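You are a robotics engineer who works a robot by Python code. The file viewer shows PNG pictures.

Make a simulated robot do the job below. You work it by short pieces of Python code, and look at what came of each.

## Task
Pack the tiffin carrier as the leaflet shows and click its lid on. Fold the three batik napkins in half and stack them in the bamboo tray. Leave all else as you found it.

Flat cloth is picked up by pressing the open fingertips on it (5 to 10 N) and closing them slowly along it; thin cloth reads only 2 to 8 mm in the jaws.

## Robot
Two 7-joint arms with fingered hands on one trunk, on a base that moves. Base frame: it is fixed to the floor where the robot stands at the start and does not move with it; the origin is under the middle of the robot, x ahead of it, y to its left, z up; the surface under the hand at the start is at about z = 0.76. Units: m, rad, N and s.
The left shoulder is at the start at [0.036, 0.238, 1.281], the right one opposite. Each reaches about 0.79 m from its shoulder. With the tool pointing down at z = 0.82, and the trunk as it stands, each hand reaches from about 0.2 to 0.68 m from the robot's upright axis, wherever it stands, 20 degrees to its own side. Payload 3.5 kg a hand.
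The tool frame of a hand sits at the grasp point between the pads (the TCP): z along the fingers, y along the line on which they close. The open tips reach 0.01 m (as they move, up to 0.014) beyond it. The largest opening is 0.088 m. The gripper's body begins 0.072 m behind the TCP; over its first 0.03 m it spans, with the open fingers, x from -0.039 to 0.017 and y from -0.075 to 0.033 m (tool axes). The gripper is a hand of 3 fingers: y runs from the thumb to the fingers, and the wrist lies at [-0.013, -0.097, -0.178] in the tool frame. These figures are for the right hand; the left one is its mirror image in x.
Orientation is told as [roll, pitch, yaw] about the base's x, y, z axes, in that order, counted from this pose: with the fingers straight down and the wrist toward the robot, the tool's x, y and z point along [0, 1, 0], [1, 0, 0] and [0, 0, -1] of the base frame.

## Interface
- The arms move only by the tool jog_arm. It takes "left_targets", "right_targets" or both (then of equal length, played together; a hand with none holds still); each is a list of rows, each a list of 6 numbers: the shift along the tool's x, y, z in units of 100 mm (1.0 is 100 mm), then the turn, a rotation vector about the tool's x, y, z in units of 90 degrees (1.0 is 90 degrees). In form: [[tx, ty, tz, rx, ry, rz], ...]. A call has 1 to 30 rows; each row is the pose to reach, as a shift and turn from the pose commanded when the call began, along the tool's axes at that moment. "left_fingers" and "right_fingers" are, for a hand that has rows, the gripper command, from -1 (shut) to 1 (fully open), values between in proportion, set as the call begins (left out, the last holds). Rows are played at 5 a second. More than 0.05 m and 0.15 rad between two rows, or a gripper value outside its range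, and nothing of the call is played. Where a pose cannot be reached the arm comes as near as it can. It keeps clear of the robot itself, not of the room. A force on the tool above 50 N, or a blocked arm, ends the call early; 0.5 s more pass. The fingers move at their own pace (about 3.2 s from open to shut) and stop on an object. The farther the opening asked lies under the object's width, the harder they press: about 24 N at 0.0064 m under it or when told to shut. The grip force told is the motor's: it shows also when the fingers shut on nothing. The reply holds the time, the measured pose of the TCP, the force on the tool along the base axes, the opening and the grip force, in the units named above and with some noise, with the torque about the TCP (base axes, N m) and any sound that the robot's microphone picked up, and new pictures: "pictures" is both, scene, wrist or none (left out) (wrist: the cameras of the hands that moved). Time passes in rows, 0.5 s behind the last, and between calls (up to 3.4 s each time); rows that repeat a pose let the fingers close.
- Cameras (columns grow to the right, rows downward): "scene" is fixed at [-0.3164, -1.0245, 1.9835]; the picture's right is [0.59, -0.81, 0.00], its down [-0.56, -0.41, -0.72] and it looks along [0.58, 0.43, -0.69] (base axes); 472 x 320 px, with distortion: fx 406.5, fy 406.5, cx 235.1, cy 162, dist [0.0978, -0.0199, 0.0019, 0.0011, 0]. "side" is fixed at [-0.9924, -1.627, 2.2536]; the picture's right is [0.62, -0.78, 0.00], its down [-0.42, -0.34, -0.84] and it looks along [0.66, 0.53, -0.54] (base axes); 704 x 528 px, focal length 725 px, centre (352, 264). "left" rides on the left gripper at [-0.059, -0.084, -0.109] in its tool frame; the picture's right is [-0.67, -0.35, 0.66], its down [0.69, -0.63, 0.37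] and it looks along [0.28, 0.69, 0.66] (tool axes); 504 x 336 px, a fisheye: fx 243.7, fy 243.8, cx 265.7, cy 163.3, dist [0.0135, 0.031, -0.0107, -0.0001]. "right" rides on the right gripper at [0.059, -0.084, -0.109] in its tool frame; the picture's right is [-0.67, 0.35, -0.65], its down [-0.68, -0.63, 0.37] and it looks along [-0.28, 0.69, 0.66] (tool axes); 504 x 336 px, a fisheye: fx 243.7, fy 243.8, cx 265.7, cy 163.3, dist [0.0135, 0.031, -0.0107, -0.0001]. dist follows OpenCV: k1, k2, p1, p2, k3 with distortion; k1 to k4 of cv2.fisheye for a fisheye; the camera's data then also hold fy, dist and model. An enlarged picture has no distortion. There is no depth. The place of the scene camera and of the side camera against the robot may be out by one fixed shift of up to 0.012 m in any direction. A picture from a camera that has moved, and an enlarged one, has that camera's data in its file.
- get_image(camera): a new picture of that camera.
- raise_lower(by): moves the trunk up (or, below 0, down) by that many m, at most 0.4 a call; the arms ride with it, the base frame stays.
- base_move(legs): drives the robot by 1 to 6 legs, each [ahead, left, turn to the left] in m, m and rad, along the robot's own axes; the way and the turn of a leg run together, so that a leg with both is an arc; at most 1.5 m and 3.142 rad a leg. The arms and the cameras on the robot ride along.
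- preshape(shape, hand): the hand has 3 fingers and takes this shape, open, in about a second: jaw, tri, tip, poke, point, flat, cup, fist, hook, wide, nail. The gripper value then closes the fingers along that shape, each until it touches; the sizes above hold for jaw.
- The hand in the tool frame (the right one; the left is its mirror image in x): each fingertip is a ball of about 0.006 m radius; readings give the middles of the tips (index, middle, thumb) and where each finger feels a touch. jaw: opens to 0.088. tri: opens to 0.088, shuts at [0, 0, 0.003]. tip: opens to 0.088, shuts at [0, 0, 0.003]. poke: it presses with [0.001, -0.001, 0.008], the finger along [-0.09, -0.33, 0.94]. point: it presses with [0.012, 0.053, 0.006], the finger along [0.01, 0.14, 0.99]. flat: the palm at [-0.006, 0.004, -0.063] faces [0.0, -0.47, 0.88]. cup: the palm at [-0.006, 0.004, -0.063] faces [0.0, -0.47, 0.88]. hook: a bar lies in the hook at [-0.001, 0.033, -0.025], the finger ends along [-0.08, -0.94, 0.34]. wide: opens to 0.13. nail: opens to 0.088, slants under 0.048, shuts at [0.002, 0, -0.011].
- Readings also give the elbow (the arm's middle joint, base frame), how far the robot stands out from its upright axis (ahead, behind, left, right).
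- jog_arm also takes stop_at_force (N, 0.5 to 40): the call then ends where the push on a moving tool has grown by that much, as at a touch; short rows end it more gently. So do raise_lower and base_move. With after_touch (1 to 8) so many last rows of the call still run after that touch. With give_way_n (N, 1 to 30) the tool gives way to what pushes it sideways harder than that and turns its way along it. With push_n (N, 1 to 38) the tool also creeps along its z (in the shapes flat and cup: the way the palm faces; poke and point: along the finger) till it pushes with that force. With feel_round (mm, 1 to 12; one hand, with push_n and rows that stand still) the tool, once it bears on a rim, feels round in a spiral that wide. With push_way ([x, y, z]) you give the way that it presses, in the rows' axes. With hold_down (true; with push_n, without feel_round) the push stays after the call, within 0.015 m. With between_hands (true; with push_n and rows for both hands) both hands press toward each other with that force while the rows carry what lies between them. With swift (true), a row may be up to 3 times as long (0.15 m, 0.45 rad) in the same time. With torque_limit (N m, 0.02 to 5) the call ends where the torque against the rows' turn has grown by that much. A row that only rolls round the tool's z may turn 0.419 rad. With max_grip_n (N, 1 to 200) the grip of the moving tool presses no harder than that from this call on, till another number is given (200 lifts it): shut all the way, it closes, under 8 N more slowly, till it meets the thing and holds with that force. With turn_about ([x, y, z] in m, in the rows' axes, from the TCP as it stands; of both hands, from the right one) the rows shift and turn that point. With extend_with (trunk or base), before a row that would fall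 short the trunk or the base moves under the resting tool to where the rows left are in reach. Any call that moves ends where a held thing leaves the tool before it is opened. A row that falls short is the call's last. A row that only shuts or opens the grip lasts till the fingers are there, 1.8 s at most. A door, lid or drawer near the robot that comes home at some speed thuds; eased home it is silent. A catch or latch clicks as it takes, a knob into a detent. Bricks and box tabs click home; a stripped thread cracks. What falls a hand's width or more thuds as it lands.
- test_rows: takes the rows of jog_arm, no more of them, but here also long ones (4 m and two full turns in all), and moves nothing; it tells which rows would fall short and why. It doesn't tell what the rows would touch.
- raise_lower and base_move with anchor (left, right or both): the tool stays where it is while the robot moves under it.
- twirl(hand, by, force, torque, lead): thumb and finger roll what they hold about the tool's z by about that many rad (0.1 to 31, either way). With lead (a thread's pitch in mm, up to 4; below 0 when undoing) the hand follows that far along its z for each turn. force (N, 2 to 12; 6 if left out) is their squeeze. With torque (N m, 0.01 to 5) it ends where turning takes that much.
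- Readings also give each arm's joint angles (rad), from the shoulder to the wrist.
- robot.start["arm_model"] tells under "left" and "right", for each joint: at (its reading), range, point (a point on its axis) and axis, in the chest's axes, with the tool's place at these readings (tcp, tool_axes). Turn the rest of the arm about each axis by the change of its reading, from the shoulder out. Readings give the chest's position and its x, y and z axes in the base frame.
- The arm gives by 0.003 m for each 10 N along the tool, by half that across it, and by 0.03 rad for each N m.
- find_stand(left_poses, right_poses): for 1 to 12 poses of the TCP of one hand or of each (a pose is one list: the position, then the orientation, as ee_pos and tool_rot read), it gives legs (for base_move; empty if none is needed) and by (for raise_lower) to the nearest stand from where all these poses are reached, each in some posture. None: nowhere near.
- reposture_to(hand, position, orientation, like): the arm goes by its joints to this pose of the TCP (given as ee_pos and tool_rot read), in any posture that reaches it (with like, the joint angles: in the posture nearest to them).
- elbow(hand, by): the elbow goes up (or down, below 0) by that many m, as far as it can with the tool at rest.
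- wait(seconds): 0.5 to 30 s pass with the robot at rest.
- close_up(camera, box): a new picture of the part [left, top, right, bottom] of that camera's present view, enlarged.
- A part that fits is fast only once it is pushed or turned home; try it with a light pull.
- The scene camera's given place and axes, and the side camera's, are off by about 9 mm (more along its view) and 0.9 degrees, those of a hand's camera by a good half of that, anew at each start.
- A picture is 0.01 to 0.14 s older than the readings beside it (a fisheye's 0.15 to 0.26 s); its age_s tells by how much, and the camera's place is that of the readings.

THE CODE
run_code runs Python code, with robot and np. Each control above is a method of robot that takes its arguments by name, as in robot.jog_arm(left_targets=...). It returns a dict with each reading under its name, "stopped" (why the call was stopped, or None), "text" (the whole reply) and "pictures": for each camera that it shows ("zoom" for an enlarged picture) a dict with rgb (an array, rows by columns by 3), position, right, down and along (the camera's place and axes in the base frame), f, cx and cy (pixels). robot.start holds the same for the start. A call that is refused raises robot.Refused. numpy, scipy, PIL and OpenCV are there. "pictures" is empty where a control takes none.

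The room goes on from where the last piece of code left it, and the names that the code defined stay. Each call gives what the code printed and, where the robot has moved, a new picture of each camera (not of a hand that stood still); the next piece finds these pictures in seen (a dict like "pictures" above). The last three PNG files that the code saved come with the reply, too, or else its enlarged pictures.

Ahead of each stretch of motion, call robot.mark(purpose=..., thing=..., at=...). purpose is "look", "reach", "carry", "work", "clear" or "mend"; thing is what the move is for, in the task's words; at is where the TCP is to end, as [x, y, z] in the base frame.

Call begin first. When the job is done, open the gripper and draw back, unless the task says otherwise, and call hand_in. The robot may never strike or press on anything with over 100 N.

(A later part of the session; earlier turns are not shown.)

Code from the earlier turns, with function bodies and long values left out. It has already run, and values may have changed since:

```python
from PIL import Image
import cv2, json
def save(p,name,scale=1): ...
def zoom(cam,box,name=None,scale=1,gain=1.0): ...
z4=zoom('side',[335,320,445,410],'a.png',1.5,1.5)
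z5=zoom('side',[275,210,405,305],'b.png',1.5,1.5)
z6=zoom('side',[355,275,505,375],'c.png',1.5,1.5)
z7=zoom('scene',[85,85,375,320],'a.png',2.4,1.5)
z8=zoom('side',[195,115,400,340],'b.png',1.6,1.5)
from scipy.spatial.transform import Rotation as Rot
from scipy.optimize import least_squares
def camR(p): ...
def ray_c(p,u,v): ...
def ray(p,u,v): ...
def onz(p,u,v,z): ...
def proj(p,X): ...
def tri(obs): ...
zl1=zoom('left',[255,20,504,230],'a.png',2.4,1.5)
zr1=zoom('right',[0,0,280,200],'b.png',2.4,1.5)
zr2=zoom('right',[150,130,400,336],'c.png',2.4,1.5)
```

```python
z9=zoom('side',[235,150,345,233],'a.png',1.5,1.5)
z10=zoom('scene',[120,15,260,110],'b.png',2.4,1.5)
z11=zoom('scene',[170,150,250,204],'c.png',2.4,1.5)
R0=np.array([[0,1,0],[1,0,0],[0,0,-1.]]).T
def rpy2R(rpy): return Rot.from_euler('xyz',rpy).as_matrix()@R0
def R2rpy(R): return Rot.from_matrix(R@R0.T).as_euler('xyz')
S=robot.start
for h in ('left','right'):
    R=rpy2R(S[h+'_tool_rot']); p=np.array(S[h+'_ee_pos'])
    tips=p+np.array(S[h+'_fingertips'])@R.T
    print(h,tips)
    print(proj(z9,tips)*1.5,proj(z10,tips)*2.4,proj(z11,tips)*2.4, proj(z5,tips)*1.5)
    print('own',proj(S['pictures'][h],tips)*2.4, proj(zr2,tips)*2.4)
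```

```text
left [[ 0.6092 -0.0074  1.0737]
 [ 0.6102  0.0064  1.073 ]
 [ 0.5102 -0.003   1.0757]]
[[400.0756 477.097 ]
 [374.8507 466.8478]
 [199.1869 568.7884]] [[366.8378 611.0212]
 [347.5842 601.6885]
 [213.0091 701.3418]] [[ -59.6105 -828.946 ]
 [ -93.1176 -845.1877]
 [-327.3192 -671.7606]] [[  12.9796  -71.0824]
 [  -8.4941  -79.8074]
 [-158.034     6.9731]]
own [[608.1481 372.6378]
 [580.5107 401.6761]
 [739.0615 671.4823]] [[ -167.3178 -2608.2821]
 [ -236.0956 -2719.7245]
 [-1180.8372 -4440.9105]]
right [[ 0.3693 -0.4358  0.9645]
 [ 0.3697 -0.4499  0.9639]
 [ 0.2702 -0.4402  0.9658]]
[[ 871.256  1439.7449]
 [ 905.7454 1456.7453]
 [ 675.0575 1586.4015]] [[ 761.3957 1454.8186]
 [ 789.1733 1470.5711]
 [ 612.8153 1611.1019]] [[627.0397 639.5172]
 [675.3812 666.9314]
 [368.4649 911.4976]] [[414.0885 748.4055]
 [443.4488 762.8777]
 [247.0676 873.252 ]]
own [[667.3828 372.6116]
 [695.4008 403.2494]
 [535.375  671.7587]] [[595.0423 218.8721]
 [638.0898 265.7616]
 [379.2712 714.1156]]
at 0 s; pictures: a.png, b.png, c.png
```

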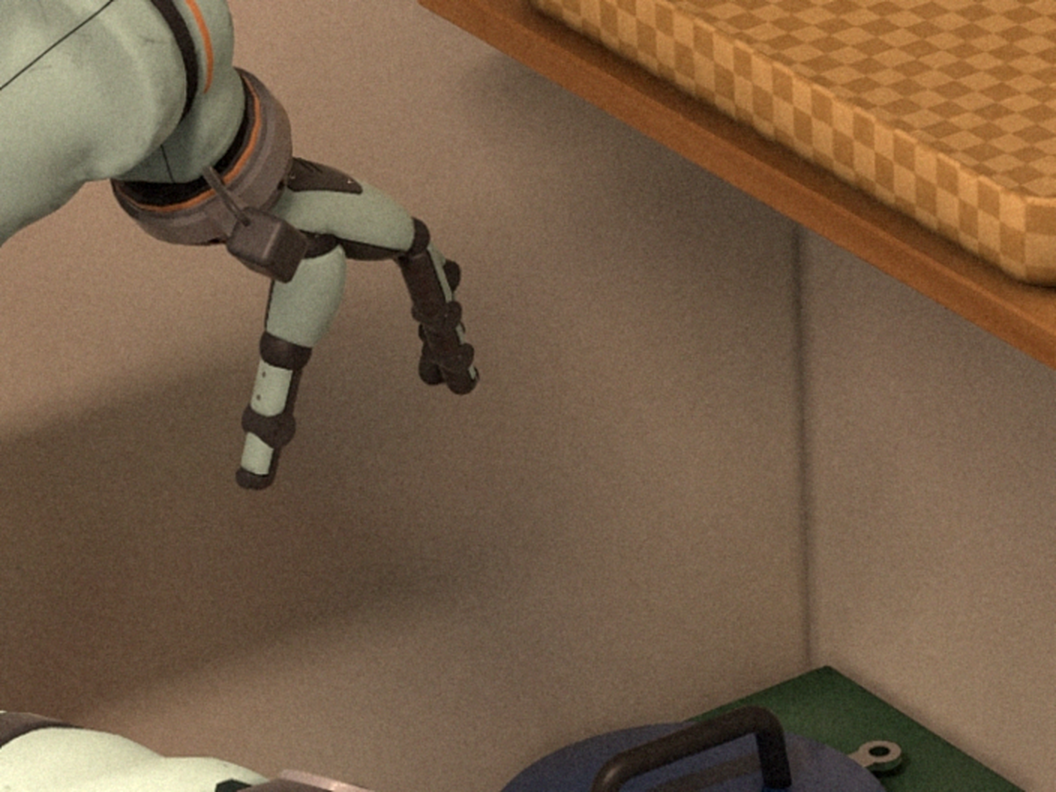

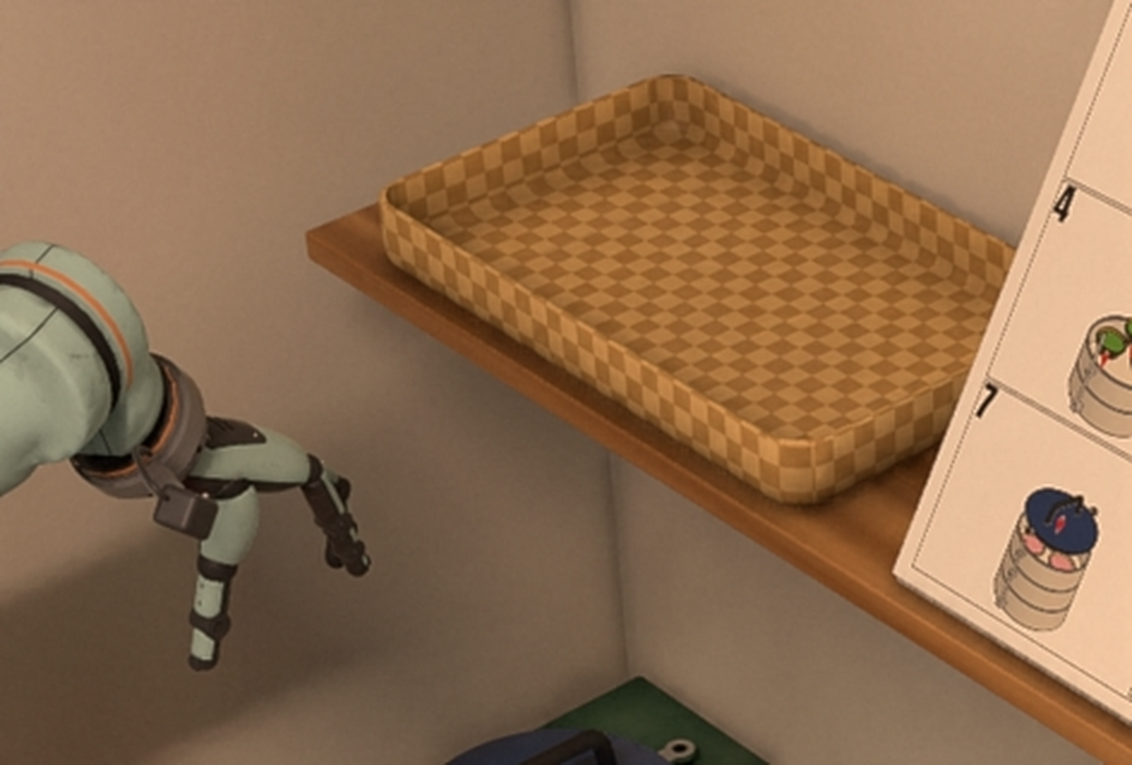

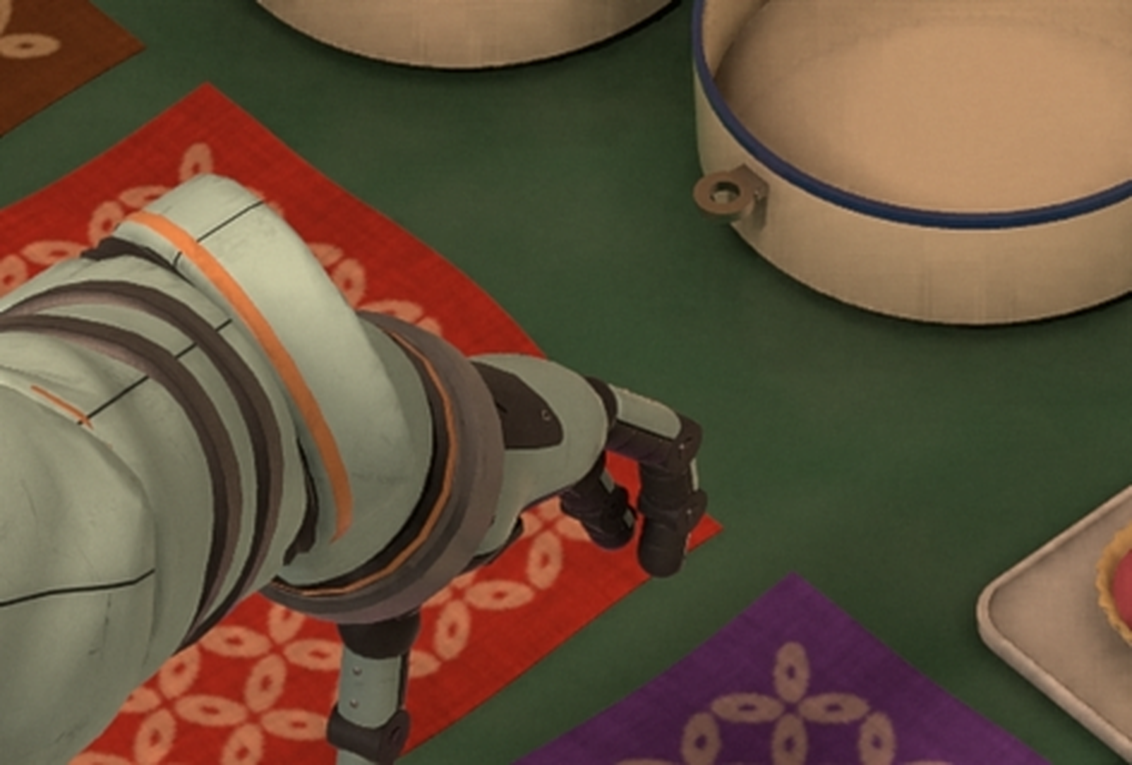

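```python
OBS=[]  # (cam, pic, name, u, v, sigma_px)
def add(cam,p,s,sig=2.5,**kw):
    for n,(u,v) in kw.items(): OBS.append((cam,p,n,u/s,v/s,sig/s))
add('side',z9,1.5,Li=(462,378),Lm=(432,371),Lt=(255,472),tFL=(827,666),lidF=(879,751))
add('scene',z10,2.4,Li=(357,563),Lm=(336,555),Lt=(202,655),tFL=(640,676),lidF=(680,748),shFL=(307,232))
add('scene',z11,2.4,3,Ri=(612,527),Rm=(661,554),brB=(146,47),redA=(208,82),redB=(723,527),purA=(793,571),eAn=(724,190))
add('side',z5,1.5,Ri=(459,668),Rm=(491,682),tFL=(377,89),lidF=(422,162),eBf=(562,309),eAf=(904,455),eAn=(554,605))
add('side',z8,1.6,2,Rt=(614,718),redB=(727,727),redC=(497,831),redD=(349,699),brC=(330,686),brD=(205,570),purA=(750,740),shFL=(491,117))
add('side',z4,1.5,purB=(575,257),purC=(7,547),rodF=(709,77),rodN=(263,313))
add('left',zl1,2.4,2,tFL=(32,793),lidF=(108,763),lidN=(179,972),eBf=(331,645),eBn=(519,892),eAf=(603,380),eAn=(926,576),redA=(581,939),brB=(531,970))
add('right',zr1,2.4,3,brA=(415,279),brB=(672,635),redA=(706,669),redB=(917,959),redC=(476,1120),purA=(940,985),purD=(535,1162),lidN=(632,432))
add('right',zr2,2.4,2,redB=(253,26),purA=(295,71),purC=(205,1079),rodF=(1007,661),P1=(522,162))
add('right',zr2,2.4,5,Ri=(595,203),Rm=(637,248))
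add('left',S['pictures']['left'],2.4,4,Li=(609,362),Lm=(580,394))
add('side',z6,1.5,P1=(186,309),P2=(347,260),G1=(470,197),B1=(498,363),B2=(668,323),B3=(784,402),G2=(369,429),G3=(658,472),P3=(529,543))
add('scene',z7,2.4,1.5,P1=(649,350),P2=(711,322),G1=(756,290),B1=(775,370),B2=(840,348),B3=(890,384),G2=(727,407),G3=(844,422),P3=(797,462),
    purA=(553,346),purB=(696,467),purC=(523,598),purD=(388,457),redC=(367,443),brA=(301,139),brD=(143,215),eAf=(651,190),eBn=(420,201),eBf=(532,137),lidN=(376,130),rodF=(751,449),rodN=(610,560),tFR=(1000,418))
KNOWN={}
for h,a in (('left','L'),('right','R')):
    R=rpy2R(S[h+'_tool_rot']); p=np.array(S[h+'_ee_pos'])
    for n,t in zip('imt',p+np.array(S[h+'_fingertips'])@R.T): KNOWN[a+n]=(t,0.0012)
CAMS=['scene','side','left','right']
CORR={c:np.zeros(6) for c in CAMS}
def fix(p,cam,c=None):
    c=CORR[cam] if c is None else c
    q=dict(p); R=camR(p); U,_,Vt=np.linalg.svd(R); R=U@Vt
    q['position']=np.array(p['position'])+R.T@c[3:]
    R2=Rot.from_rotvec(c[:3]).as_matrix()@R
    q['right'],q['down'],q['along']=R2
    return q
GROUPS={'tab':(['tFL','tFR'],0.0005),'nap':(['brA','brB','brC','brD','redA','redB','redC','redD','purA','purB','purC','purD'],0.001),
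        'tart':(['P1','P2','P3','G1','G2','G3','B1','B2','B3'],0.0003),'eye':(['eAn','eAf','eBn','eBf'],0.0003),'lid':(['lidN','lidF'],0.0003),'rod':(['rodN','rodF'],0.0003)}
PTS={}
def BA(verbose=True):
    names=sorted({o[2] for o in OBS}); gi=list(GROUPS)
    for n in names:
        if n not in PTS:
            if n in KNOWN: PTS[n]=KNOWN[n][0].copy()
            else:
                oo=[(fix(o[1],o[0]),o[3],o[4]) for o in OBS if o[2]==n]
                PTS[n]=onz(*oo[0],0.8)
    x0=np.concatenate([CORR[c] for c in CAMS]+[PTS[n] for n in names]+[[np.mean([PTS[n][2] for n in GROUPS[g][0] if n in PTS]) for g in gi]])
    idx={n:24+3*i for i,n in enumerate(names)}; g0=24+3*len(names)
    bypic={}
    for k,o in enumerate(OBS): bypic.setdefault(id(o[1]),[]).append(k)
    def res(x,det=False):
        ro=np.zeros((len(OBS),2)); r=[]
        for ks in bypic.values():
            o=OBS[ks[0]]; ci=CAMS.index(o[0]); q=fix(o[1],o[0],x[6*ci:6*ci+6])
            uv=proj(q,[x[idx[OBS[k][2]]:idx[OBS[k][2]]+3] for k in ks])
            ro[ks]=(uv-np.array([OBS[k][3:5] for k in ks]))/np.array([OBS[k][5] for k in ks])[:,None]
        if det: return ro
        r=[ro.ravel()]
        for ci,c in enumerate(CAMS):
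            s=(0.012,0.008) if ci<2 else (0.007,0.003)
            r+=[x[6*ci:6*ci+3]/s[0],x[6*ci+3:6*ci+6]/s[1]]
        for n,(t,s) in KNOWN.items():
            if n in idx: r.append((x[idx[n]:idx[n]+3]-t)/s)
        for j,g in enumerate(gi):
            r.append(np.array([(x[idx[n]+2]-x[g0+j])/GROUPS[g][1] for n in GROUPS[g][0] if n in idx]))
        r.append([(x[g0]-ZT[0])/ZT[1],(x[g0+1]-x[g0]-0.002)/0.001])
        return np.concatenate(r)
    s=least_squares(res,x0,loss='soft_l1',f_scale=2,x_scale=0.01)
    x=s.x
    for ci,c in enumerate(CAMS): CORR[c]=x[6*ci:6*ci+6]
    for n in names: PTS[n]=x[idx[n]:idx[n]+3]
    C=np.linalg.pinv(s.jac.T@s.jac); sd=np.sqrt(np.diag(C))
    if verbose:
        print('cost',s.cost,len(OBS))
        for c in CAMS: print(c,CORR[c])
        print(dict(zip(gi,np.round(x[g0:],4))))
        for n in names:
            if n not in KNOWN: print(n,PTS[n],np.round(sd[idx[n]:idx[n]+3]*1000,1))
        ro=res(x,True)
        for o,e in zip(OBS,ro):
            if np.linalg.norm(e)>2: print('out',o[0],o[2],e)
ZT=[0.76,0.006]
BA()
```

```text
cost 22.404599814218486 95
scene [ 0.0108 -0.0003 -0.0106  0.0048  0.0109 -0.018 ]
side [ 0.0138  0.0085  0.0044  0.0007 -0.0009  0.005 ]
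left [ 0.0003 -0.0013  0.0035  0.0001  0.002  -0.0015]
right [ 0.0038 -0.0042  0.0031 -0.001   0.0023 -0.0003]
{'tab': np.float64(0.7592), 'nap': np.float64(0.7612), 'tart': np.float64(0.7813), 'eye': np.float64(0.7997), 'lid': np.float64(0.77), 'rod': np.float64(0.914)}
B1 [ 0.6324 -0.6145  0.7813] [2.7 1.9 2.1]
B2 [ 0.7082 -0.6599  0.7813] [3.1 1.9 2.1]
B3 [ 0.6916 -0.7341  0.7813] [3.1 1.9 2.1]
G1 [ 0.7331 -0.5292  0.7813] [3.  2.  2.1]
G2 [ 0.5532 -0.597   0.7813] [2.5 1.8 2.1]
G3 [ 0.6111 -0.7169  0.7813] [2.8 1.9 2.1]
P1 [ 0.5728 -0.4757  0.7812] [2.1 1.3 2.1]
P2 [ 0.6536 -0.5125  0.7813] [2.7 1.9 2.1]
P3 [ 0.5318 -0.7002  0.7813] [2.6 1.8 2.1]
brA [0.6356 0.1664 0.7614] [3.4 3.8 1.8]
brB [ 0.583  -0.0724  0.7609] [1.8 1.6 1.7]
brC [ 0.3417 -0.0129  0.7612] [3.  3.5 1.8]
brD [0.3949 0.2253 0.7613] [2.6 3.5 1.8]
eAf [ 0.794  -0.3299  0.7997] [2.4 1.7 1.7]
eAn [ 0.6054 -0.2834  0.7997] [1.8 1.5 1.7]
eBf [ 0.7915 -0.1329  0.7997] [2.4 1.8 1.7]
eBn [ 0.6026 -0.093   0.7997] [1.9 1.6 1.7]
lidF [0.8894 0.0386 0.77  ] [3.5 2.8 2.6]
lidN [0.7019 0.0826 0.77  ] [2.6 2.6 2.6]
purA [ 0.5247 -0.3678  0.7613] [1.8 1.1 1.7]
purB [ 0.4714 -0.6092  0.7609] [2.4 1.7 1.8]
purC [ 0.2267 -0.5508  0.7611] [1.5 1.3 1.5]
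purD [ 0.2819 -0.3109  0.7609] [1.6 1.7 1.8]
redA [ 0.5817 -0.099   0.7611] [1.8 1.5 1.7]
redB [ 0.5261 -0.3416  0.7615] [1.8 1.2 1.7]
redC [ 0.2834 -0.2831  0.7614] [1.5 1.6 1.8]
redD [ 0.3387 -0.0415  0.7612] [2.9 3.4 1.8]
rodF [ 0.4241 -0.6939  0.914 ] [1.6 1.4 1.6]
rodN [ 0.2361 -0.6531  0.9139] [1.7 1.6 1.6]
shFL [0.7129 0.105  1.1703] [20.  21.3 14.6]
tFL [0.9437 0.1158 0.7592] [3.2 2.6 1.8]
tFR [ 0.7379 -0.8556  0.7592] [4.  2.5 1.8]
out scene purD [-1.9383 -1.1448]
at 0 s; pictures: none, as the robot has not moved
```

```python
TH=np.radians(-12.0); U=np.array([np.cos(TH),np.sin(TH),0]); V=np.array([-np.sin(TH),np.cos(TH),0]); Z=np.array([0,0,1.])
def uv(X): X=np.array(X); return np.stack([X@U,X@V,X@Z],-1)
def W(u,v,z): return u*U+v*V+z*Z
for n in sorted(PTS):
    if n not in KNOWN: print(n,uv(PTS[n]))
def F(p,cam): return fix(p,cam)
s7=F(z7,'scene'); s8=F(z8,'side'); s10=F(z10,'scene'); s4=F(z4,'side'); s5=F(z5,'side'); s6=F(z6,'side'); lf=F(S['pictures']['left'],'left')
print('tNR',uv(onz(s7,637/2.4,753/2.4,0.759)))
# shelf: back right corner is at the wall
def onu(p,u_,v_,uu):
    o,d=ray(p,u_,v_); return o+d*(uu-o@U)/(d@U)
uw=uv(PTS['tFL'])[0]
print('shelf back R',uv(onu(s7,1021/2.4,113/2.4,uw+0.005)))
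for zs in (1.13,1.15,1.17):
    print(zs,'FL',uv(onz(s10,307/2.4,232/2.4,zs)),'FR',uv(onz(s7,884/2.4,213/2.4,zs)),'BR',uv(onz(s7,1021/2.4,113/2.4,zs)))
    print('  tray top',[uv(onz(s10,a/2.4,b/2.4,zs+0.035)) for a,b in ((380,195),(672,73),(800,448))])
# left camera sees the shelf front edge
for a,b in ((283,252),(249,338),(478,2)):
    o,d=ray(lf,a/2.4,b/2.4); print([uv(o+d*(uu-o@U)/(d@U)) for uu in (0.68,0.70)])
def draw(p,curves,name,scale=1.5,gain=1.5):
    im=np.clip(p['rgb']*float(gain),0,255).astype(np.uint8); im=cv2.resize(im,None,fx=scale,fy=scale,interpolation=cv2.INTER_CUBIC)
    for c in curves:
        for x,y in proj(p,c)*scale-0.5:
            if abs(x)<1e4 and abs(y)<1e4: cv2.circle(im,(int(round(x*16)),int(round(y*16))),(20 if len(np.atleast_2d(c))>3 else 40),(0,255,255),-1,cv2.LINE_AA,4)
    if name: Image.fromarray(im).save(name)
    return im
def circ(c,r,n=48):
    a=np.linspace(0,2*np.pi,n,endpoint=False); return np.array(c)+r*np.stack([np.cos(a),np.sin(a),0*a],1)
cA=(PTS['eAn']+PTS['eAf'])/2; cB=(PTS['eBn']+PTS['eBf'])/2; c0=(PTS['rodN']+PTS['rodF'])/2
rims=[circ([c[0],c[1],0.812],0.081) for c in (cA,cB,c0)]+[circ([c[0],c[1],0.76],0.081) for c in (cA,cB,c0)]
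draw(s4,rims,'a.png'); draw(F(zl1,'left'),rims,'b.png',2.0)
draw(s6,[circ(PTS[n]+[0,0,0.002],0.027,24) for n in GROUPS['tart'][0]]+[circ(PTS[n]*[1,1,0]+[0,0,0.763],0.018,24) for n in GROUPS['tart'][0]],'c.png')
```

```text
B1 [ 0.7464 -0.4696  0.7813]
B2 [ 0.8299 -0.4982  0.7813]
B3 [ 0.8291 -0.5743  0.7813]
G1 [ 0.8271 -0.3653  0.7813]
G2 [ 0.6652 -0.4689  0.7813]
G3 [ 0.7468 -0.5742  0.7813]
P1 [ 0.6592 -0.3462  0.7812]
P2 [ 0.7459 -0.3654  0.7813]
P3 [ 0.6657 -0.5743  0.7813]
brA [0.5871 0.2949 0.7614]
brB [0.5853 0.0504 0.7609]
brC [0.3369 0.0585 0.7612]
brD [0.3394 0.3025 0.7613]
eAf [ 0.8452 -0.1576  0.7997]
eAn [ 0.6511 -0.1513  0.7997]
eBf [0.8018 0.0345 0.7997]
eBn [0.6088 0.0343 0.7997]
lidF [0.8619 0.2226 0.77  ]
lidN [0.6694 0.2267 0.77  ]
purA [ 0.5897 -0.2507  0.7613]
purB [ 0.5878 -0.4979  0.7609]
purC [ 0.3363 -0.4916  0.7611]
purD [ 0.3404 -0.2455  0.7609]
redA [0.5896 0.0241 0.7611]
redB [ 0.5856 -0.2248  0.7615]
redC [ 0.3361 -0.2179  0.7614]
redD [0.3399 0.0298 0.7612]
rodF [ 0.5591 -0.5905  0.914 ]
rodN [ 0.3667 -0.5897  0.9139]
shFL [0.6755 0.2509 1.1703]
tFL [0.899  0.3095 0.7592]
tFR [ 0.8996 -0.6835  0.7592]
tNR [ 0.3102 -0.6896  0.759 ]
shelf back R [ 0.904  -0.604   1.1602]
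1.13 FL [0.7142 0.3163 1.13  ] FR [ 0.72   -0.5869  1.13  ] BR [ 0.9409 -0.5864  1.13  ]
  tray top [array([0.73  , 0.2654, 1.165 ]), array([0.9248, 0.2687, 1.165 ]), array([ 0.7321, -0.0626,  1.165 ])]
1.15 FL [0.6951 0.2836 1.15  ] FR [ 0.7007 -0.5986  1.15  ] BR [ 0.9165 -0.598   1.15  ]
  tray top [array([0.7097, 0.2325, 1.185 ]), array([0.8997, 0.2358, 1.185 ]), array([ 0.7118, -0.0874,  1.185 ])]
1.17 FL [0.6759 0.2509 1.17  ] FR [ 0.6815 -0.6102  1.17  ] BR [ 0.8921 -0.6097  1.17  ]
  tray top [array([0.6894, 0.1997, 1.205 ]), array([0.8747, 0.2029, 1.205 ]), array([ 0.6914, -0.1123,  1.205 ])]
[array([0.68  , 0.2042, 1.1641]), array([0.7   , 0.2204, 1.162 ])]
[array([0.68  , 0.2605, 1.1582]), array([0.7   , 0.2822, 1.1556])]
[array([0.68  , 0.076 , 1.1606]), array([0.7   , 0.0796, 1.1581])]
at 0 s; pictures: a.png, b.png, c.png
```

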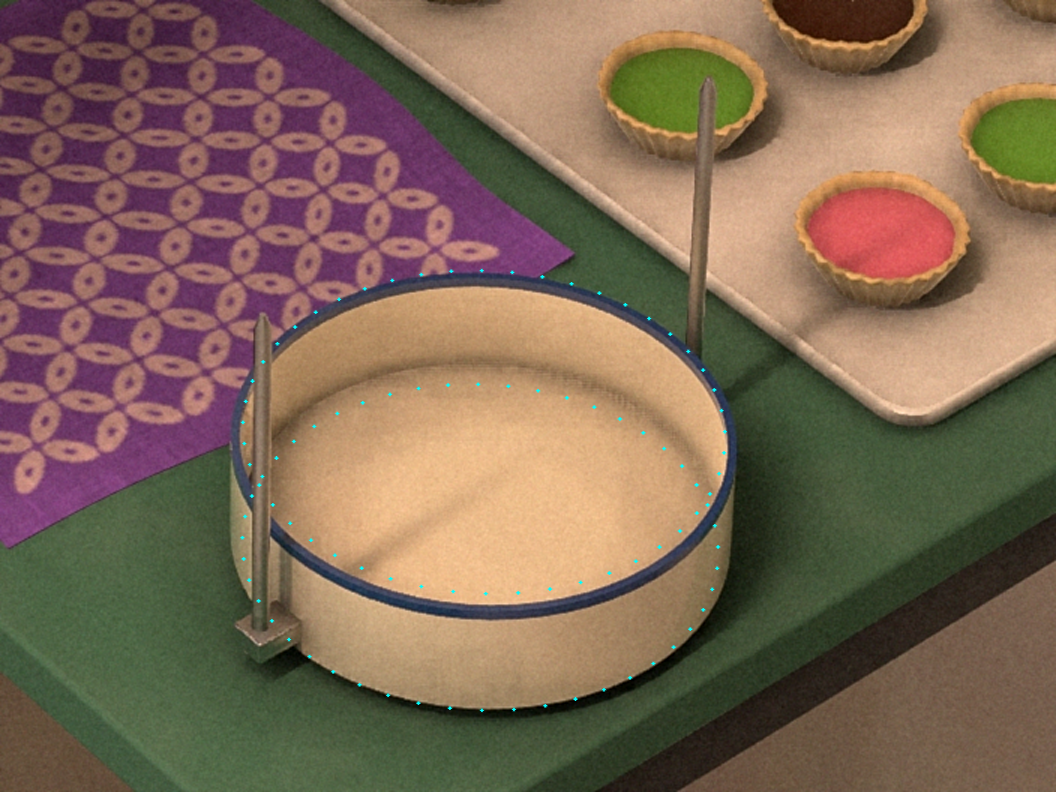

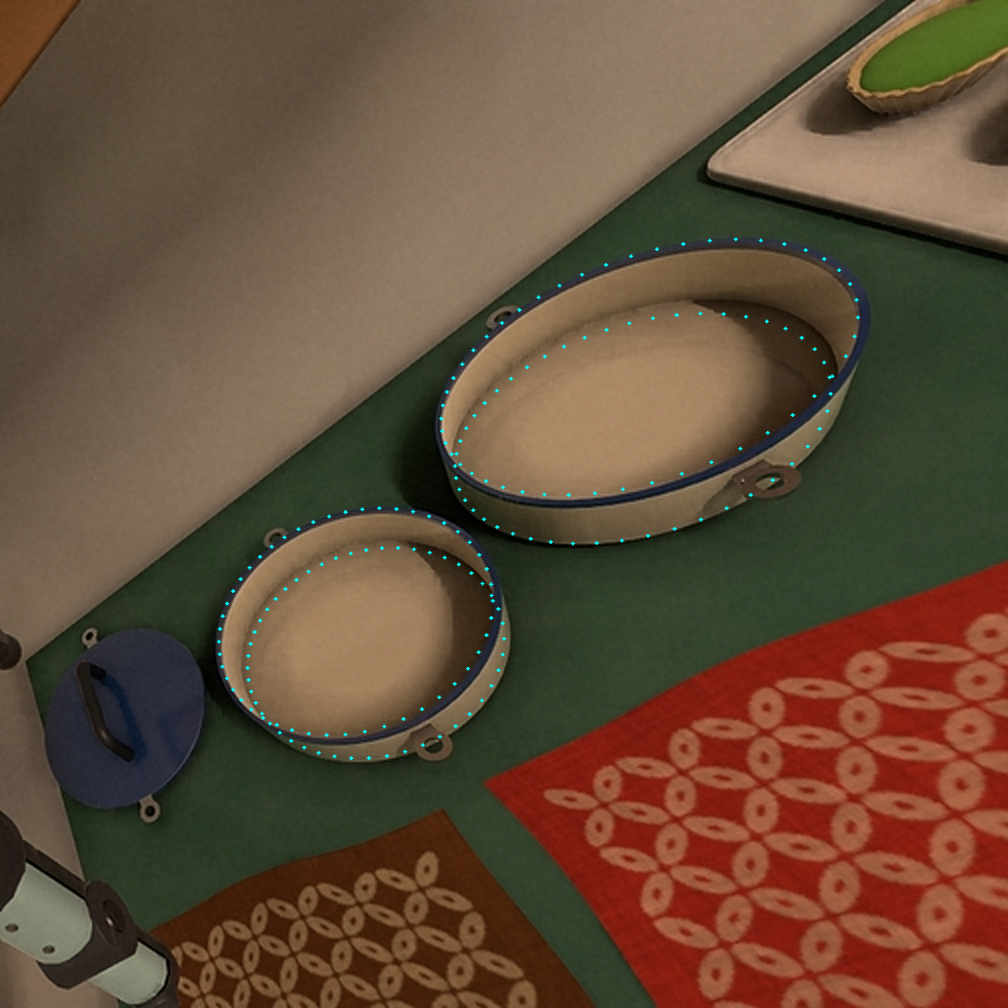

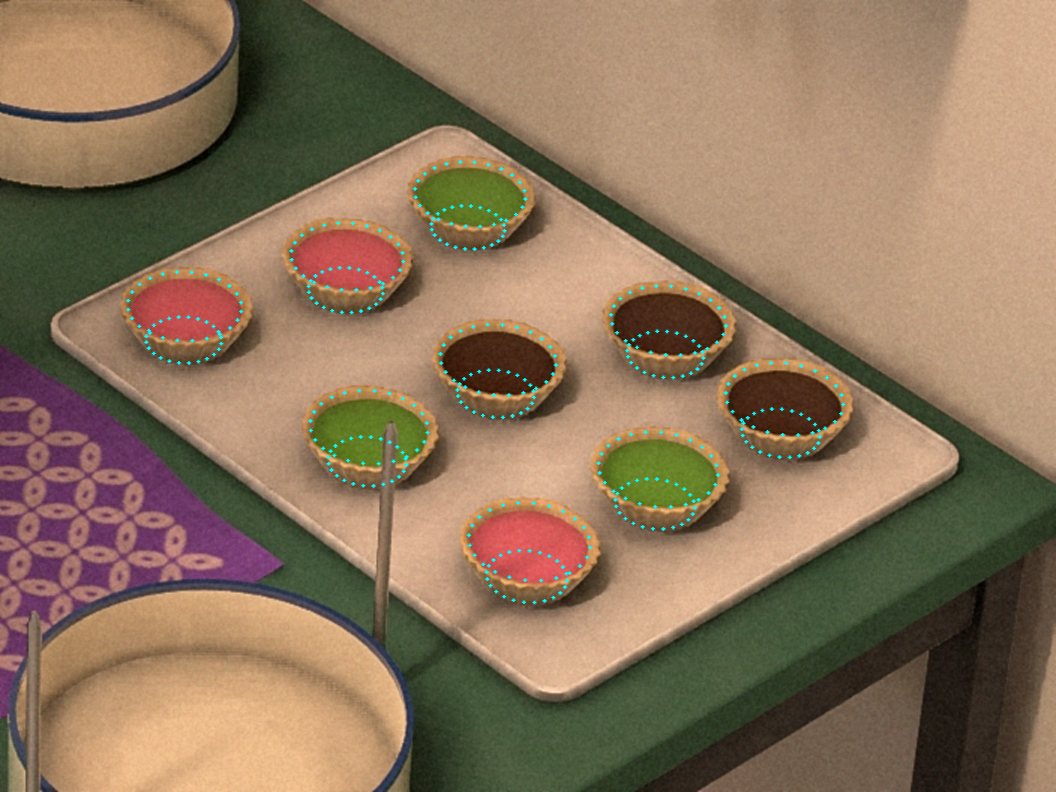

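```python
z12=zoom('side',[20,200,340,528])
s12=F(z12,'side')
def sq(a,b,c,z,n=12):
    pts=[]
    for t in np.linspace(0,1,n):
        pts+= [[-b+(a+b)*t,-c,z],[-b+(a+b)*t,c,z],[a,-c+2*c*t,z],[-b,-c+2*c*t,z]]
    return np.array(pts)+[0.003,-0.006,0]
draw(s12,[sq(0.23,0.23,0.23,0.2),sq(0.2,0.2,0.2,1.0)],'a.png',1.8,2.2)
def pose(u,v,z,yaw=0,pitch=0,roll=0):
    R=Rot.from_euler('z',TH+np.radians(yaw)).as_matrix()@Rot.from_euler('xyz',[np.radians(roll),np.radians(pitch),0]).as_matrix()@R0
    return W(u,v,z),R
def P6(pr): return list(map(float,pr[0]))+list(map(float,R2rpy(pr[1])))
tin=uv(c0); print(tin)
for yaw in (0,-45,45,90):
    r=robot.find_stand(right_poses=[P6(pose(0.83,-0.574,0.775,yaw)),P6(pose(0.83,-0.365,0.775,yaw)),P6(pose(tin[0],tin[1],0.775,yaw)),P6(pose(tin[0],tin[1],0.96,yaw))])
    print(yaw,r['text'])
```

```text
[ 0.4629 -0.5901  0.914 ]
0 legs: [[0.15, -0.15, 0.0]]
by: -0.2
-45 legs: [[0.075, -0.15, 0.0], [0.0, 0.0, 0.262]]
by: -0.3
45 legs: [[0.075, -0.3, 0.0], [0.0, 0.0, 0.262]]
by: -0.2
90 legs: [[0.075, -0.375, 0.0], [0.0, 0.0, 0.524]]
by: -0.2
at 0 s; pictures: scene, side, a.png
```

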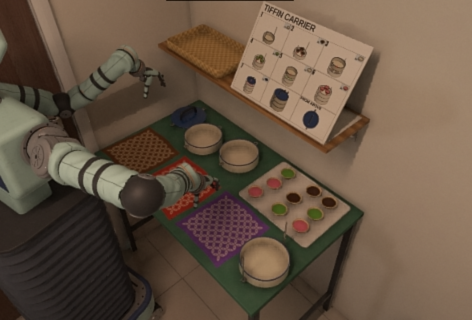

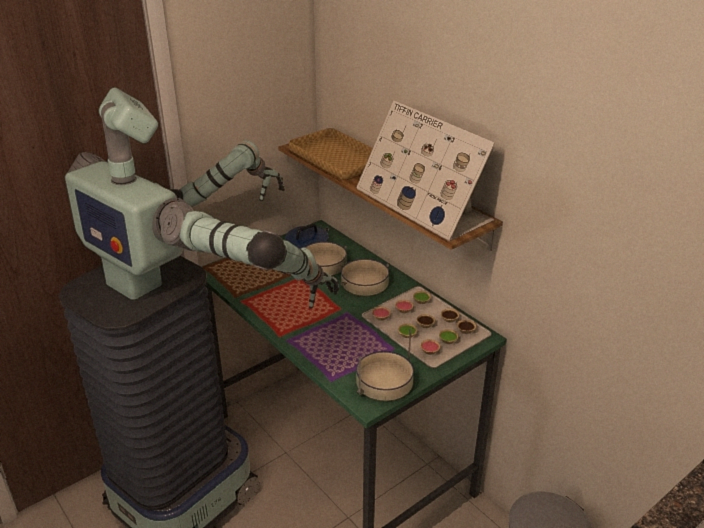

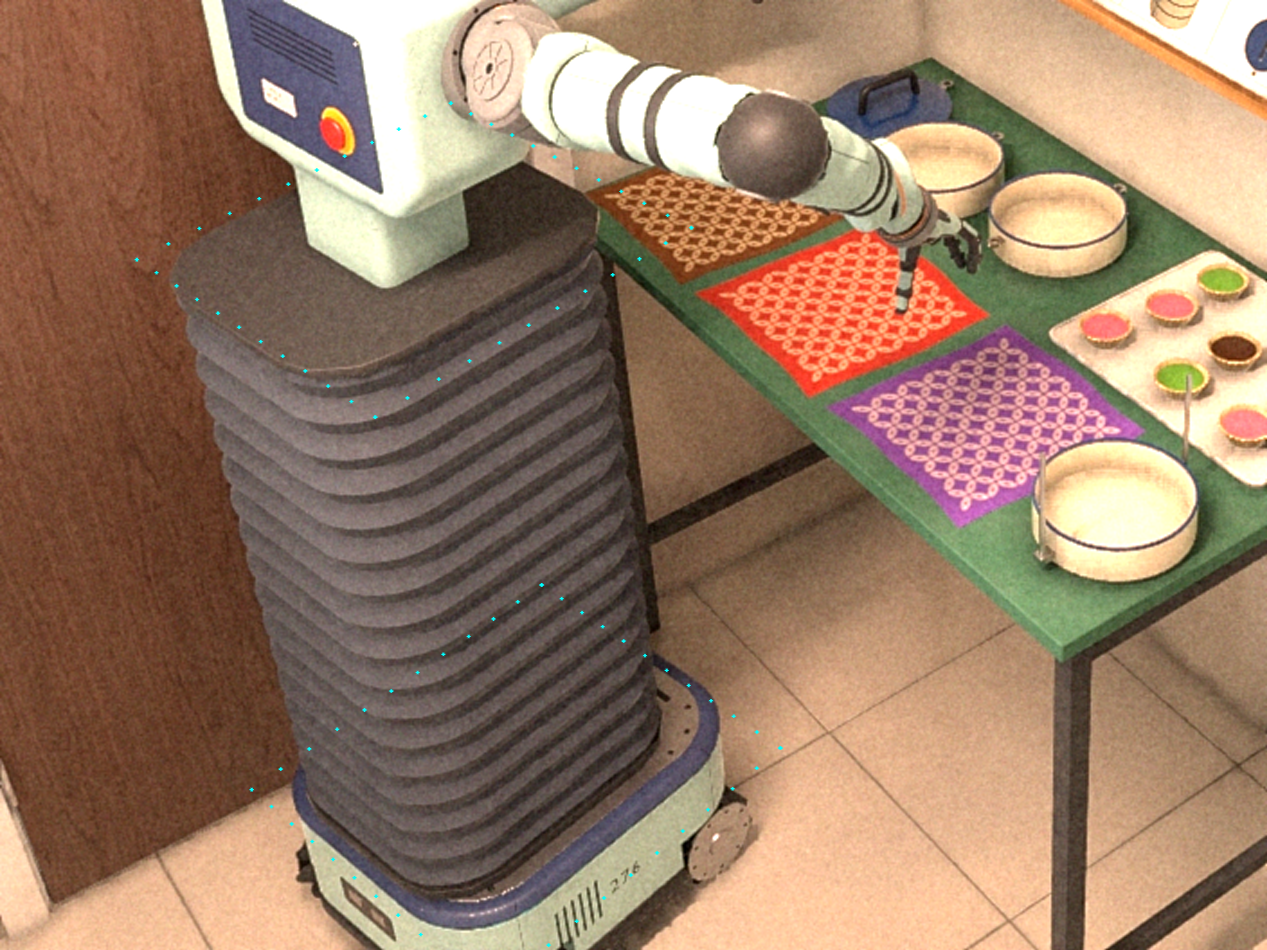

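```python
AM=S['arm_model']
def rotm(a,t):
    K=np.array([[0,-a[2],a[1]],[a[2],0,-a[0]],[-a[1],a[0],0]]); return np.eye(3)+np.sin(t)*K+(1-np.cos(t))*K@K
AMP={h:dict(at=np.array(AM[h]['at']),lo=np.array(AM[h]['range'])[:,0],hi=np.array(AM[h]['range'])[:,1],pt=np.array(AM[h]['point']),ax=np.array([np.array(a)/np.linalg.norm(a) for a in AM[h]['axis']]),tcp=np.array(AM[h]['tcp']),R=Rot.from_matrix(np.array(AM[h]['tool_axes']).T).as_matrix()) for h in ('left','right')}
def fk(h,q):
    m=AMP[h]; R=np.eye(3); t=np.zeros(3); P=np.zeros((7,3)); A=np.zeros((7,3))
    for i in range(7):
        P[i]=R@m['pt'][i]+t; A[i]=R@m['ax'][i]
        Ri=rotm(m['ax'][i],q[i]-m['at'][i]); t=R@(m['pt'][i]-Ri@m['pt'][i])+t; R=R@Ri
    return R@m['tcp']+t,R@m['R'],P,A
RC0=Rot.from_matrix(np.array(S['chest axes']).T).as_matrix(); PC0=np.array(S['chest position'])-np.array([0.0028,-0.0059,0])
def chest(uc,vc,hd,dz):
    Rz=rotm(Z,TH+np.radians(hd)); return W(uc,vc,dz)+Rz@PC0,Rz@RC0
def ik(h,ch,pr,q0,n=60,qref=None,marg=0.06):
    pc,Rc=ch; p=Rc.T@(pr[0]-pc); R=Rc.T@pr[1]; m=AMP[h]; q=np.array(q0,float)
    for it in range(n):
        x,Rx,P,A=fk(h,q); e=np.concatenate([p-x,0.25*Rot.from_matrix(R@Rx.T).as_rotvec()])
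        if np.linalg.norm(e)<2e-4 and (qref is None or it>8): break
        J=np.vstack([np.cross(A,x-P).T,0.25*A.T])
        Ji=J.T@np.linalg.inv(J@J.T+1e-4*np.eye(6)); dq=Ji@e
        if qref is not None and it<n-10: dq+=(np.eye(7)-Ji@J)@(0.2*(qref-q))
        s=np.abs(dq).max()
        if s>0.3: dq*=0.3/s
        q=np.clip(q+dq,m['lo']+marg,m['hi']-marg)
    x,Rx,P,A=fk(h,q)
    return q,np.linalg.norm(p-x),np.linalg.norm(Rot.from_matrix(R@Rx.T).as_rotvec()),P@Rc.T+pc
for h in ('left','right'):
    x,R,P,A=fk(h,S[h+'_joint angles']); pc=np.array(S['chest position'])
    print(h,pc+RC0@x,S[h+'_ee_pos'],pc+RC0@P[3],S[h+'_elbow'],'ax7 tool',R.T@A[6],'wrist',R.T@(P[5]-x),R.T@(P[6]-x), np.linalg.norm(P[3]-P[1]),np.linalg.norm(P[5]-P[3]))
def ring(c,n,r,k=36):
    n=np.array(n)/np.linalg.norm(n); a=np.cross(n,[1,0,0.01]); a/=np.linalg.norm(a); b=np.cross(n,a); t=np.linspace(0,2*np.pi,k,endpoint=False)
    return np.array(c)+r*(np.outer(np.cos(t),a)+np.outer(np.sin(t),b))
def handcurves(h,r):
    R=rpy2R(r[h+'_tool_rot']); p=np.array(r[h+'_ee_pos']); sx=1 if h=='right' else -1
    w=np.array([-0.013*sx,-0.097,-0.178]); a=np.array([0,0.602,0.798])
    cs=[ring(w+a*0.055,a,0.04),ring(w+a*0.075,a,0.04),np.array([[0.059*sx,-0.084,-0.109]]),w[None]]
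    return [p+c@R.T for c in cs]
z13=zoom('side',[215,130,325,213]); draw(F(z13,'side'),handcurves('left',S),'a.png')
draw(F(z11,'scene'),handcurves('right',S),'b.png',2.4)
# left wall position from floor line and corner
s8=F(z8,'side'); sS=F(S['pictures']['side'],'side')
for a,b in ((50,908),(160,850),(280,790),(690,582),(830,510)): print('floor/wall',uv(onz(s12,a/1.8,b/1.8,0.0)))
print('corner',[uv(onu(s10,a/2.4,b/2.4,0.91)) for a,b in ((627,660),(574,60))])
```

```text
left [ 0.5584 -0.0006  1.0784] [0.5602, -0.0024, 1.0763] [0.272 0.167 1.106] [0.272, 0.167, 1.106] ax7 tool [ 0.     -0.6018 -0.7987] wrist [ 0.0127 -0.0969 -0.1779] [ 0.0127 -0.0638 -0.134 ] 0.3025561435131107 0.2873300870208811
right [ 0.3186 -0.439   0.9694] [0.3202, -0.441, 0.9667] [ 0.0147 -0.5378  1.3267] [0.015, -0.538, 1.327] ax7 tool [0.     0.6019 0.7986] wrist [-0.0127 -0.0968 -0.1778] [-0.0126 -0.0637 -0.1339] 0.3025078682062587 0.28732547784211626
floor/wall [-0.5093  0.3393  0.    ]
floor/wall [-0.3667  0.3416  0.    ]
floor/wall [-0.2039  0.3388  0.    ]
floor/wall [0.4383 0.3333 0.    ]
floor/wall [0.6945 0.333  0.    ]
corner [array([0.91  , 0.3366, 0.7522]), array([0.91  , 0.3375, 1.1531])]
at 0 s; pictures: a.png, b.png
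```

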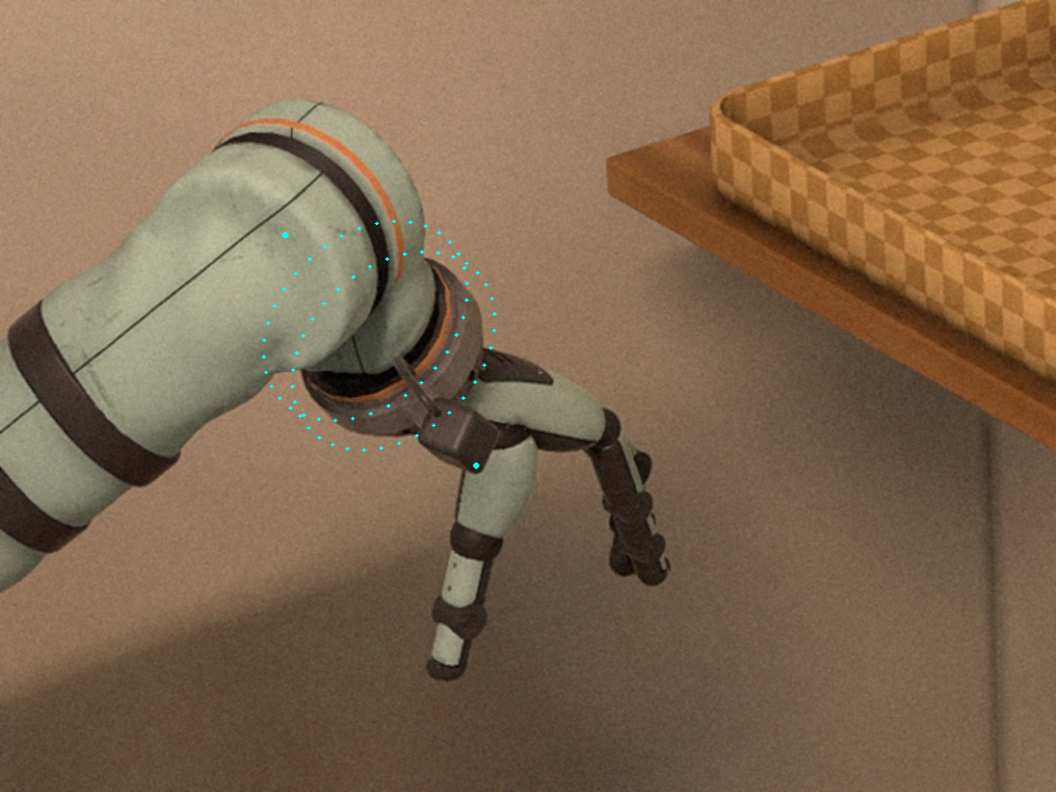

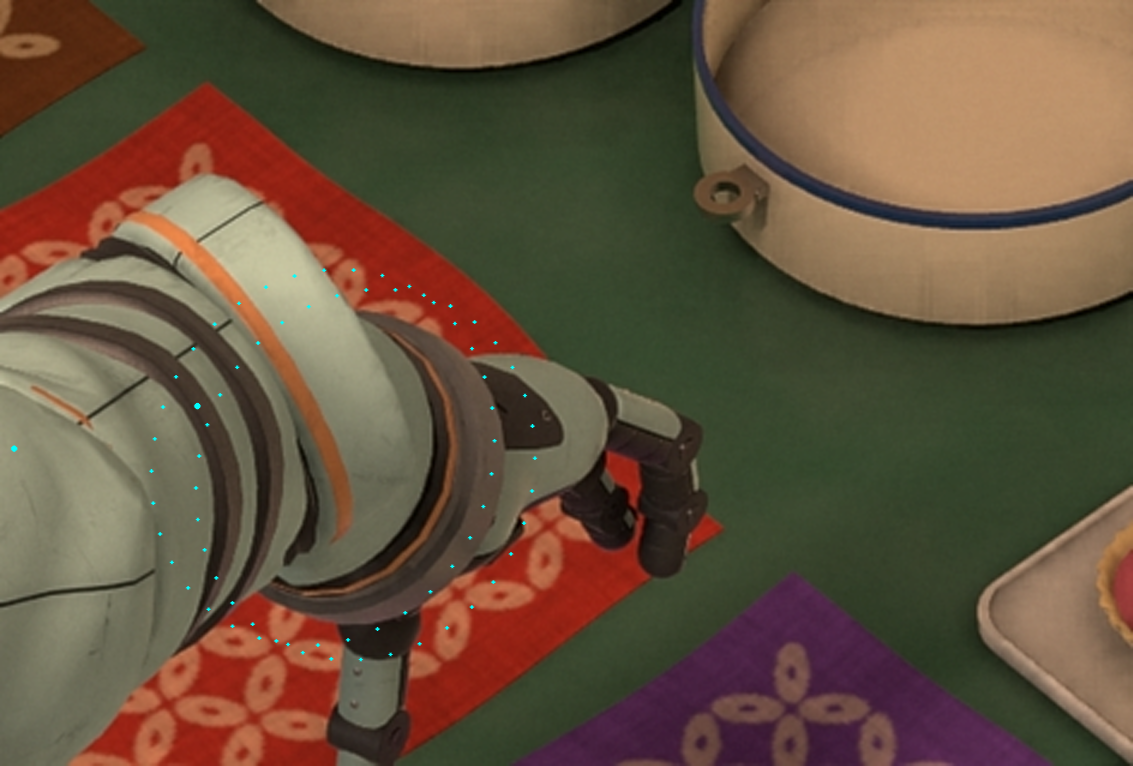

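```python
QR0=np.array(S['right_joint angles']); QL0=np.array(S['left_joint angles'])
def gpose(u,v,z,yaw,lean=0,side=0):
    # yaw: closing direction (thumb->fingers) from table u; lean: fingers tilt toward +y (wrist back); side: tilt about closing axis
    R=rotm(Z,TH+np.radians(yaw))@rotm(np.array([0,1.,0]),-np.radians(lean))@rotm(np.array([1.,0,0]),np.radians(side))@R0
    return W(u,v,z),R
def swivel_best(h,ch,pr,seeds):
    best=None
    for q0 in seeds:
        q,ep,er,P=ik(h,ch,pr,q0,40)
        if ep<0.001 and er<0.01:
            m=AMP[h]; mg=min(np.min(q-m['lo']),np.min(m['hi']-q),(q[3]-0.2),(2.6-abs(q[5])))
            if best is None or mg>best[0]: best=(mg,q,P)
    return best
seedsR=[QR0,np.array([0.3,1.0,0,1.2,0.7,-0.8,1.2]),np.array([0.8,0.4,-0.3,1.0,0.7,-1.5,1.2]),np.array([0.0,1.5,0.5,1.4,0.0,-1.5,1.2]),np.array([0.3,1.0,-0.6,1.2,1.7,-1.2,0.2])]
tA=uv(cA); tB=uv(cB); print(tA,tB,tin)
def rimpose(c,z,phi,lean=18):
    a=np.radians(phi); return gpose(c[0]-0.0805*np.cos(a),c[1]-0.0805*np.sin(a),z,phi,lean)
import time; t0=time.time()
for hd,uc in ((12,0.105),(30,0.095)):
  for vc in (-0.25,-0.32):
    for dz in (-0.15,-0.22):
        ch=chest(uc,vc,hd,dz); out=[]
        for pr in [gpose(0.83,-0.574,0.775,0),gpose(0.827,-0.365,0.775,0)]+[rimpose(c,z,phi) for phi in (55,75) for c,z in ((tA,0.79),(tB,0.79),(tin,0.84),(tin,0.96))]+[gpose(tin[0],tin[1],0.78,y) for y in (-30,60)]:
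            b=swivel_best('right',ch,pr,seedsR); out.append('  -- ' if b is None else '%5.2f'%b[0])
        print(hd,vc,dz,' '.join(out))
print(time.time()-t0)
```

```text
[ 0.7482 -0.1545  0.7997] [0.7053 0.0344 0.7997] [ 0.4629 -0.5901  0.914 ]
12 -0.25 -0.15  0.19  0.37  1.11  0.61  0.37  0.33  0.62  0.25  0.64  0.09  0.16  0.55
12 -0.25 -0.22  0.52  0.62  1.06  0.66  0.39  0.20  0.82  0.59  0.16   --    --   0.45
12 -0.32 -0.15  0.41   --   0.92  0.21  0.35  0.25  0.42   --   0.61  0.20  0.11  0.39
12 -0.32 -0.22  0.64  0.42  0.97  0.43  0.29  0.26  0.68   --   0.29  0.06   --   0.29
30 -0.25 -0.15  0.75  0.93  0.91  0.96  0.14  0.06  1.02  0.94  0.09  0.06  0.09  0.16
30 -0.25 -0.22  0.90  1.07  0.78  0.98  0.06   --   1.05  1.10  0.06   --    --   0.20
30 -0.32 -0.15  0.88  0.84  1.01  0.80  0.08  0.07  0.97  0.62  0.13  0.09   --   0.27
30 -0.32 -0.22  1.02  0.99  0.87  0.84  0.06  0.17  1.12  0.83  0.13   --    --   0.18
3.9702646732330322
at 0 s; pictures: none, as the robot has not moved
```

```python
rng=np.random.default_rng(0)
def family(h,ch,pr,n=14):
    m=AMP[h]; sols=[]
    for k in range(n):
        q0=np.array([rng.uniform(-0.8,1.5),rng.uniform(0,2),rng.uniform(-1.2,1.2),rng.uniform(0.8,2),rng.uniform(-1,2.5),rng.uniform(-2.2,-0.4),rng.uniform(-0.5,2.5)])
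        q,ep,er,P=ik(h,ch,pr,q0,30,marg=0.02)
        if ep<0.001 and er<0.01 and q[5]<0 and abs(q[2])<1.8:
            mg=np.minimum(q-m['lo'],m['hi']-q); sols.append((mg.min(),q,uv(P[3])))
    return sorted(sols,key=lambda s:-s[0])
ch=chest(0.105,-0.27,15,-0.15)
for nm,pr in [('B3',gpose(0.83,-0.574,0.775,0,6)),('G1',gpose(0.827,-0.365,0.775,0,6)),('tB',rimpose(tB,0.79,70)),('tA',rimpose(tA,0.79,70)),('tin lo',rimpose(tin,0.84,70)),('tin hi',rimpose(tin,0.96,70)),('t-30',gpose(tin[0],tin[1],0.78,-30)),('t0',gpose(tin[0],tin[1],0.96,0)),('t60',gpose(tin[0],tin[1],0.96,60)),('t90',gpose(tin[0],tin[1],0.96,90))]:
    print(nm)
    for s in family('right',ch,pr)[:3]: print('   %.2f'%s[0],np.round(s[1],2),np.round(s[2],2))
```

```text
B3
   0.79 [ 1.08  1.01 -1.5   0.83  1.45 -0.45  0.72] [ 0.46 -0.62  1.07]
   0.79 [ 1.03  1.   -1.38  0.83  1.4  -0.5   0.71] [ 0.46 -0.62  1.06]
   0.79 [ 0.93  0.97 -1.1   0.83  1.29 -0.6   0.66] [ 0.45 -0.63  1.04]
G1
   0.81 [ 1.07  0.63 -1.1   0.85  0.9  -0.91  1.23] [ 0.48 -0.52  1.02]
   0.81 [ 1.02  0.6  -0.96  0.85  0.84 -0.95  1.17] [ 0.47 -0.52  1.01]
   0.81 [ 0.99  0.58 -0.86  0.84  0.79 -0.98  1.13] [ 0.47 -0.52  1.  ]
tB
   0.62 [ 1.2   0.22 -1.25  0.7   1.95 -0.46 -0.56] [ 0.46 -0.39  1.02]
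   0.62 [ 1.2   0.22 -1.25  0.7   1.96 -0.46 -0.56] [ 0.46 -0.39  1.02]
   0.61 [ 1.18  0.21 -1.16  0.7   1.86 -0.5  -0.53] [ 0.46 -0.39  1.01]
tA
   0.97 [ 0.85  0.57 -0.72  1.04  1.84 -0.84 -0.66] [ 0.45 -0.53  0.97]
   0.96 [ 0.84  0.56 -0.69  1.04  1.82 -0.86 -0.65] [ 0.45 -0.53  0.97]
   0.94 [ 0.83  0.54 -0.64  1.04  1.79 -0.89 -0.64] [ 0.44 -0.53  0.96]
tin lo
   0.38 [-0.47  0.73  0.73  1.79  2.48 -1.93 -0.7 ] [ 0.13 -0.72  0.94]
   0.38 [-0.4   0.67  0.79  1.79  2.48 -2.07 -0.6 ] [ 0.13 -0.71  0.92]
   0.36 [-0.34  0.61  0.84  1.79  2.5  -2.2  -0.5 ] [ 0.14 -0.7   0.9 ]
tin hi
   0.14 [-0.64  1.01  0.91  1.9   2.72 -1.81 -0.57] [ 0.12 -0.77  1.02]
   0.13 [-0.42  0.86  0.97  1.91  2.74 -2.14 -0.27] [ 0.15 -0.75  0.96]
   0.10 [-0.8   1.1   0.9   1.89  2.76 -1.64 -0.74] [ 0.11 -0.78  1.06]
t-30
   0.11 [-0.43  0.8   0.01  2.4   0.72 -1.82  1.77] [ 0.14 -0.72  0.93]
   0.11 [-0.42  0.72  0.05  2.4   0.71 -1.84  1.69] [ 0.13 -0.71  0.92]
   0.11 [-0.42  0.68  0.07  2.4   0.7  -1.84  1.65] [ 0.13 -0.7   0.91]
t0
t60
   0.31 [-0.72  1.3   0.82  2.2   2.26 -1.39 -0.18] [ 0.17 -0.79  1.09]
   0.31 [-0.67  1.28  0.81  2.21  2.26 -1.44 -0.15] [ 0.17 -0.79  1.08]
   0.30 [-0.59  1.23  0.78  2.21  2.26 -1.53 -0.09] [ 0.17 -0.79  1.06]
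t90
   0.26 [-0.4   1.32  0.61  2.03  2.6  -1.82 -0.47] [ 0.22 -0.79  1.07]
   0.26 [-0.4   1.31  0.61  2.03  2.6  -1.83 -0.47] [ 0.22 -0.79  1.07]
   0.26 [-0.36  1.28  0.6   2.04  2.6  -1.87 -0.43] [ 0.22 -0.79  1.06]
at 0 s; pictures: none, as the robot has not moved
```

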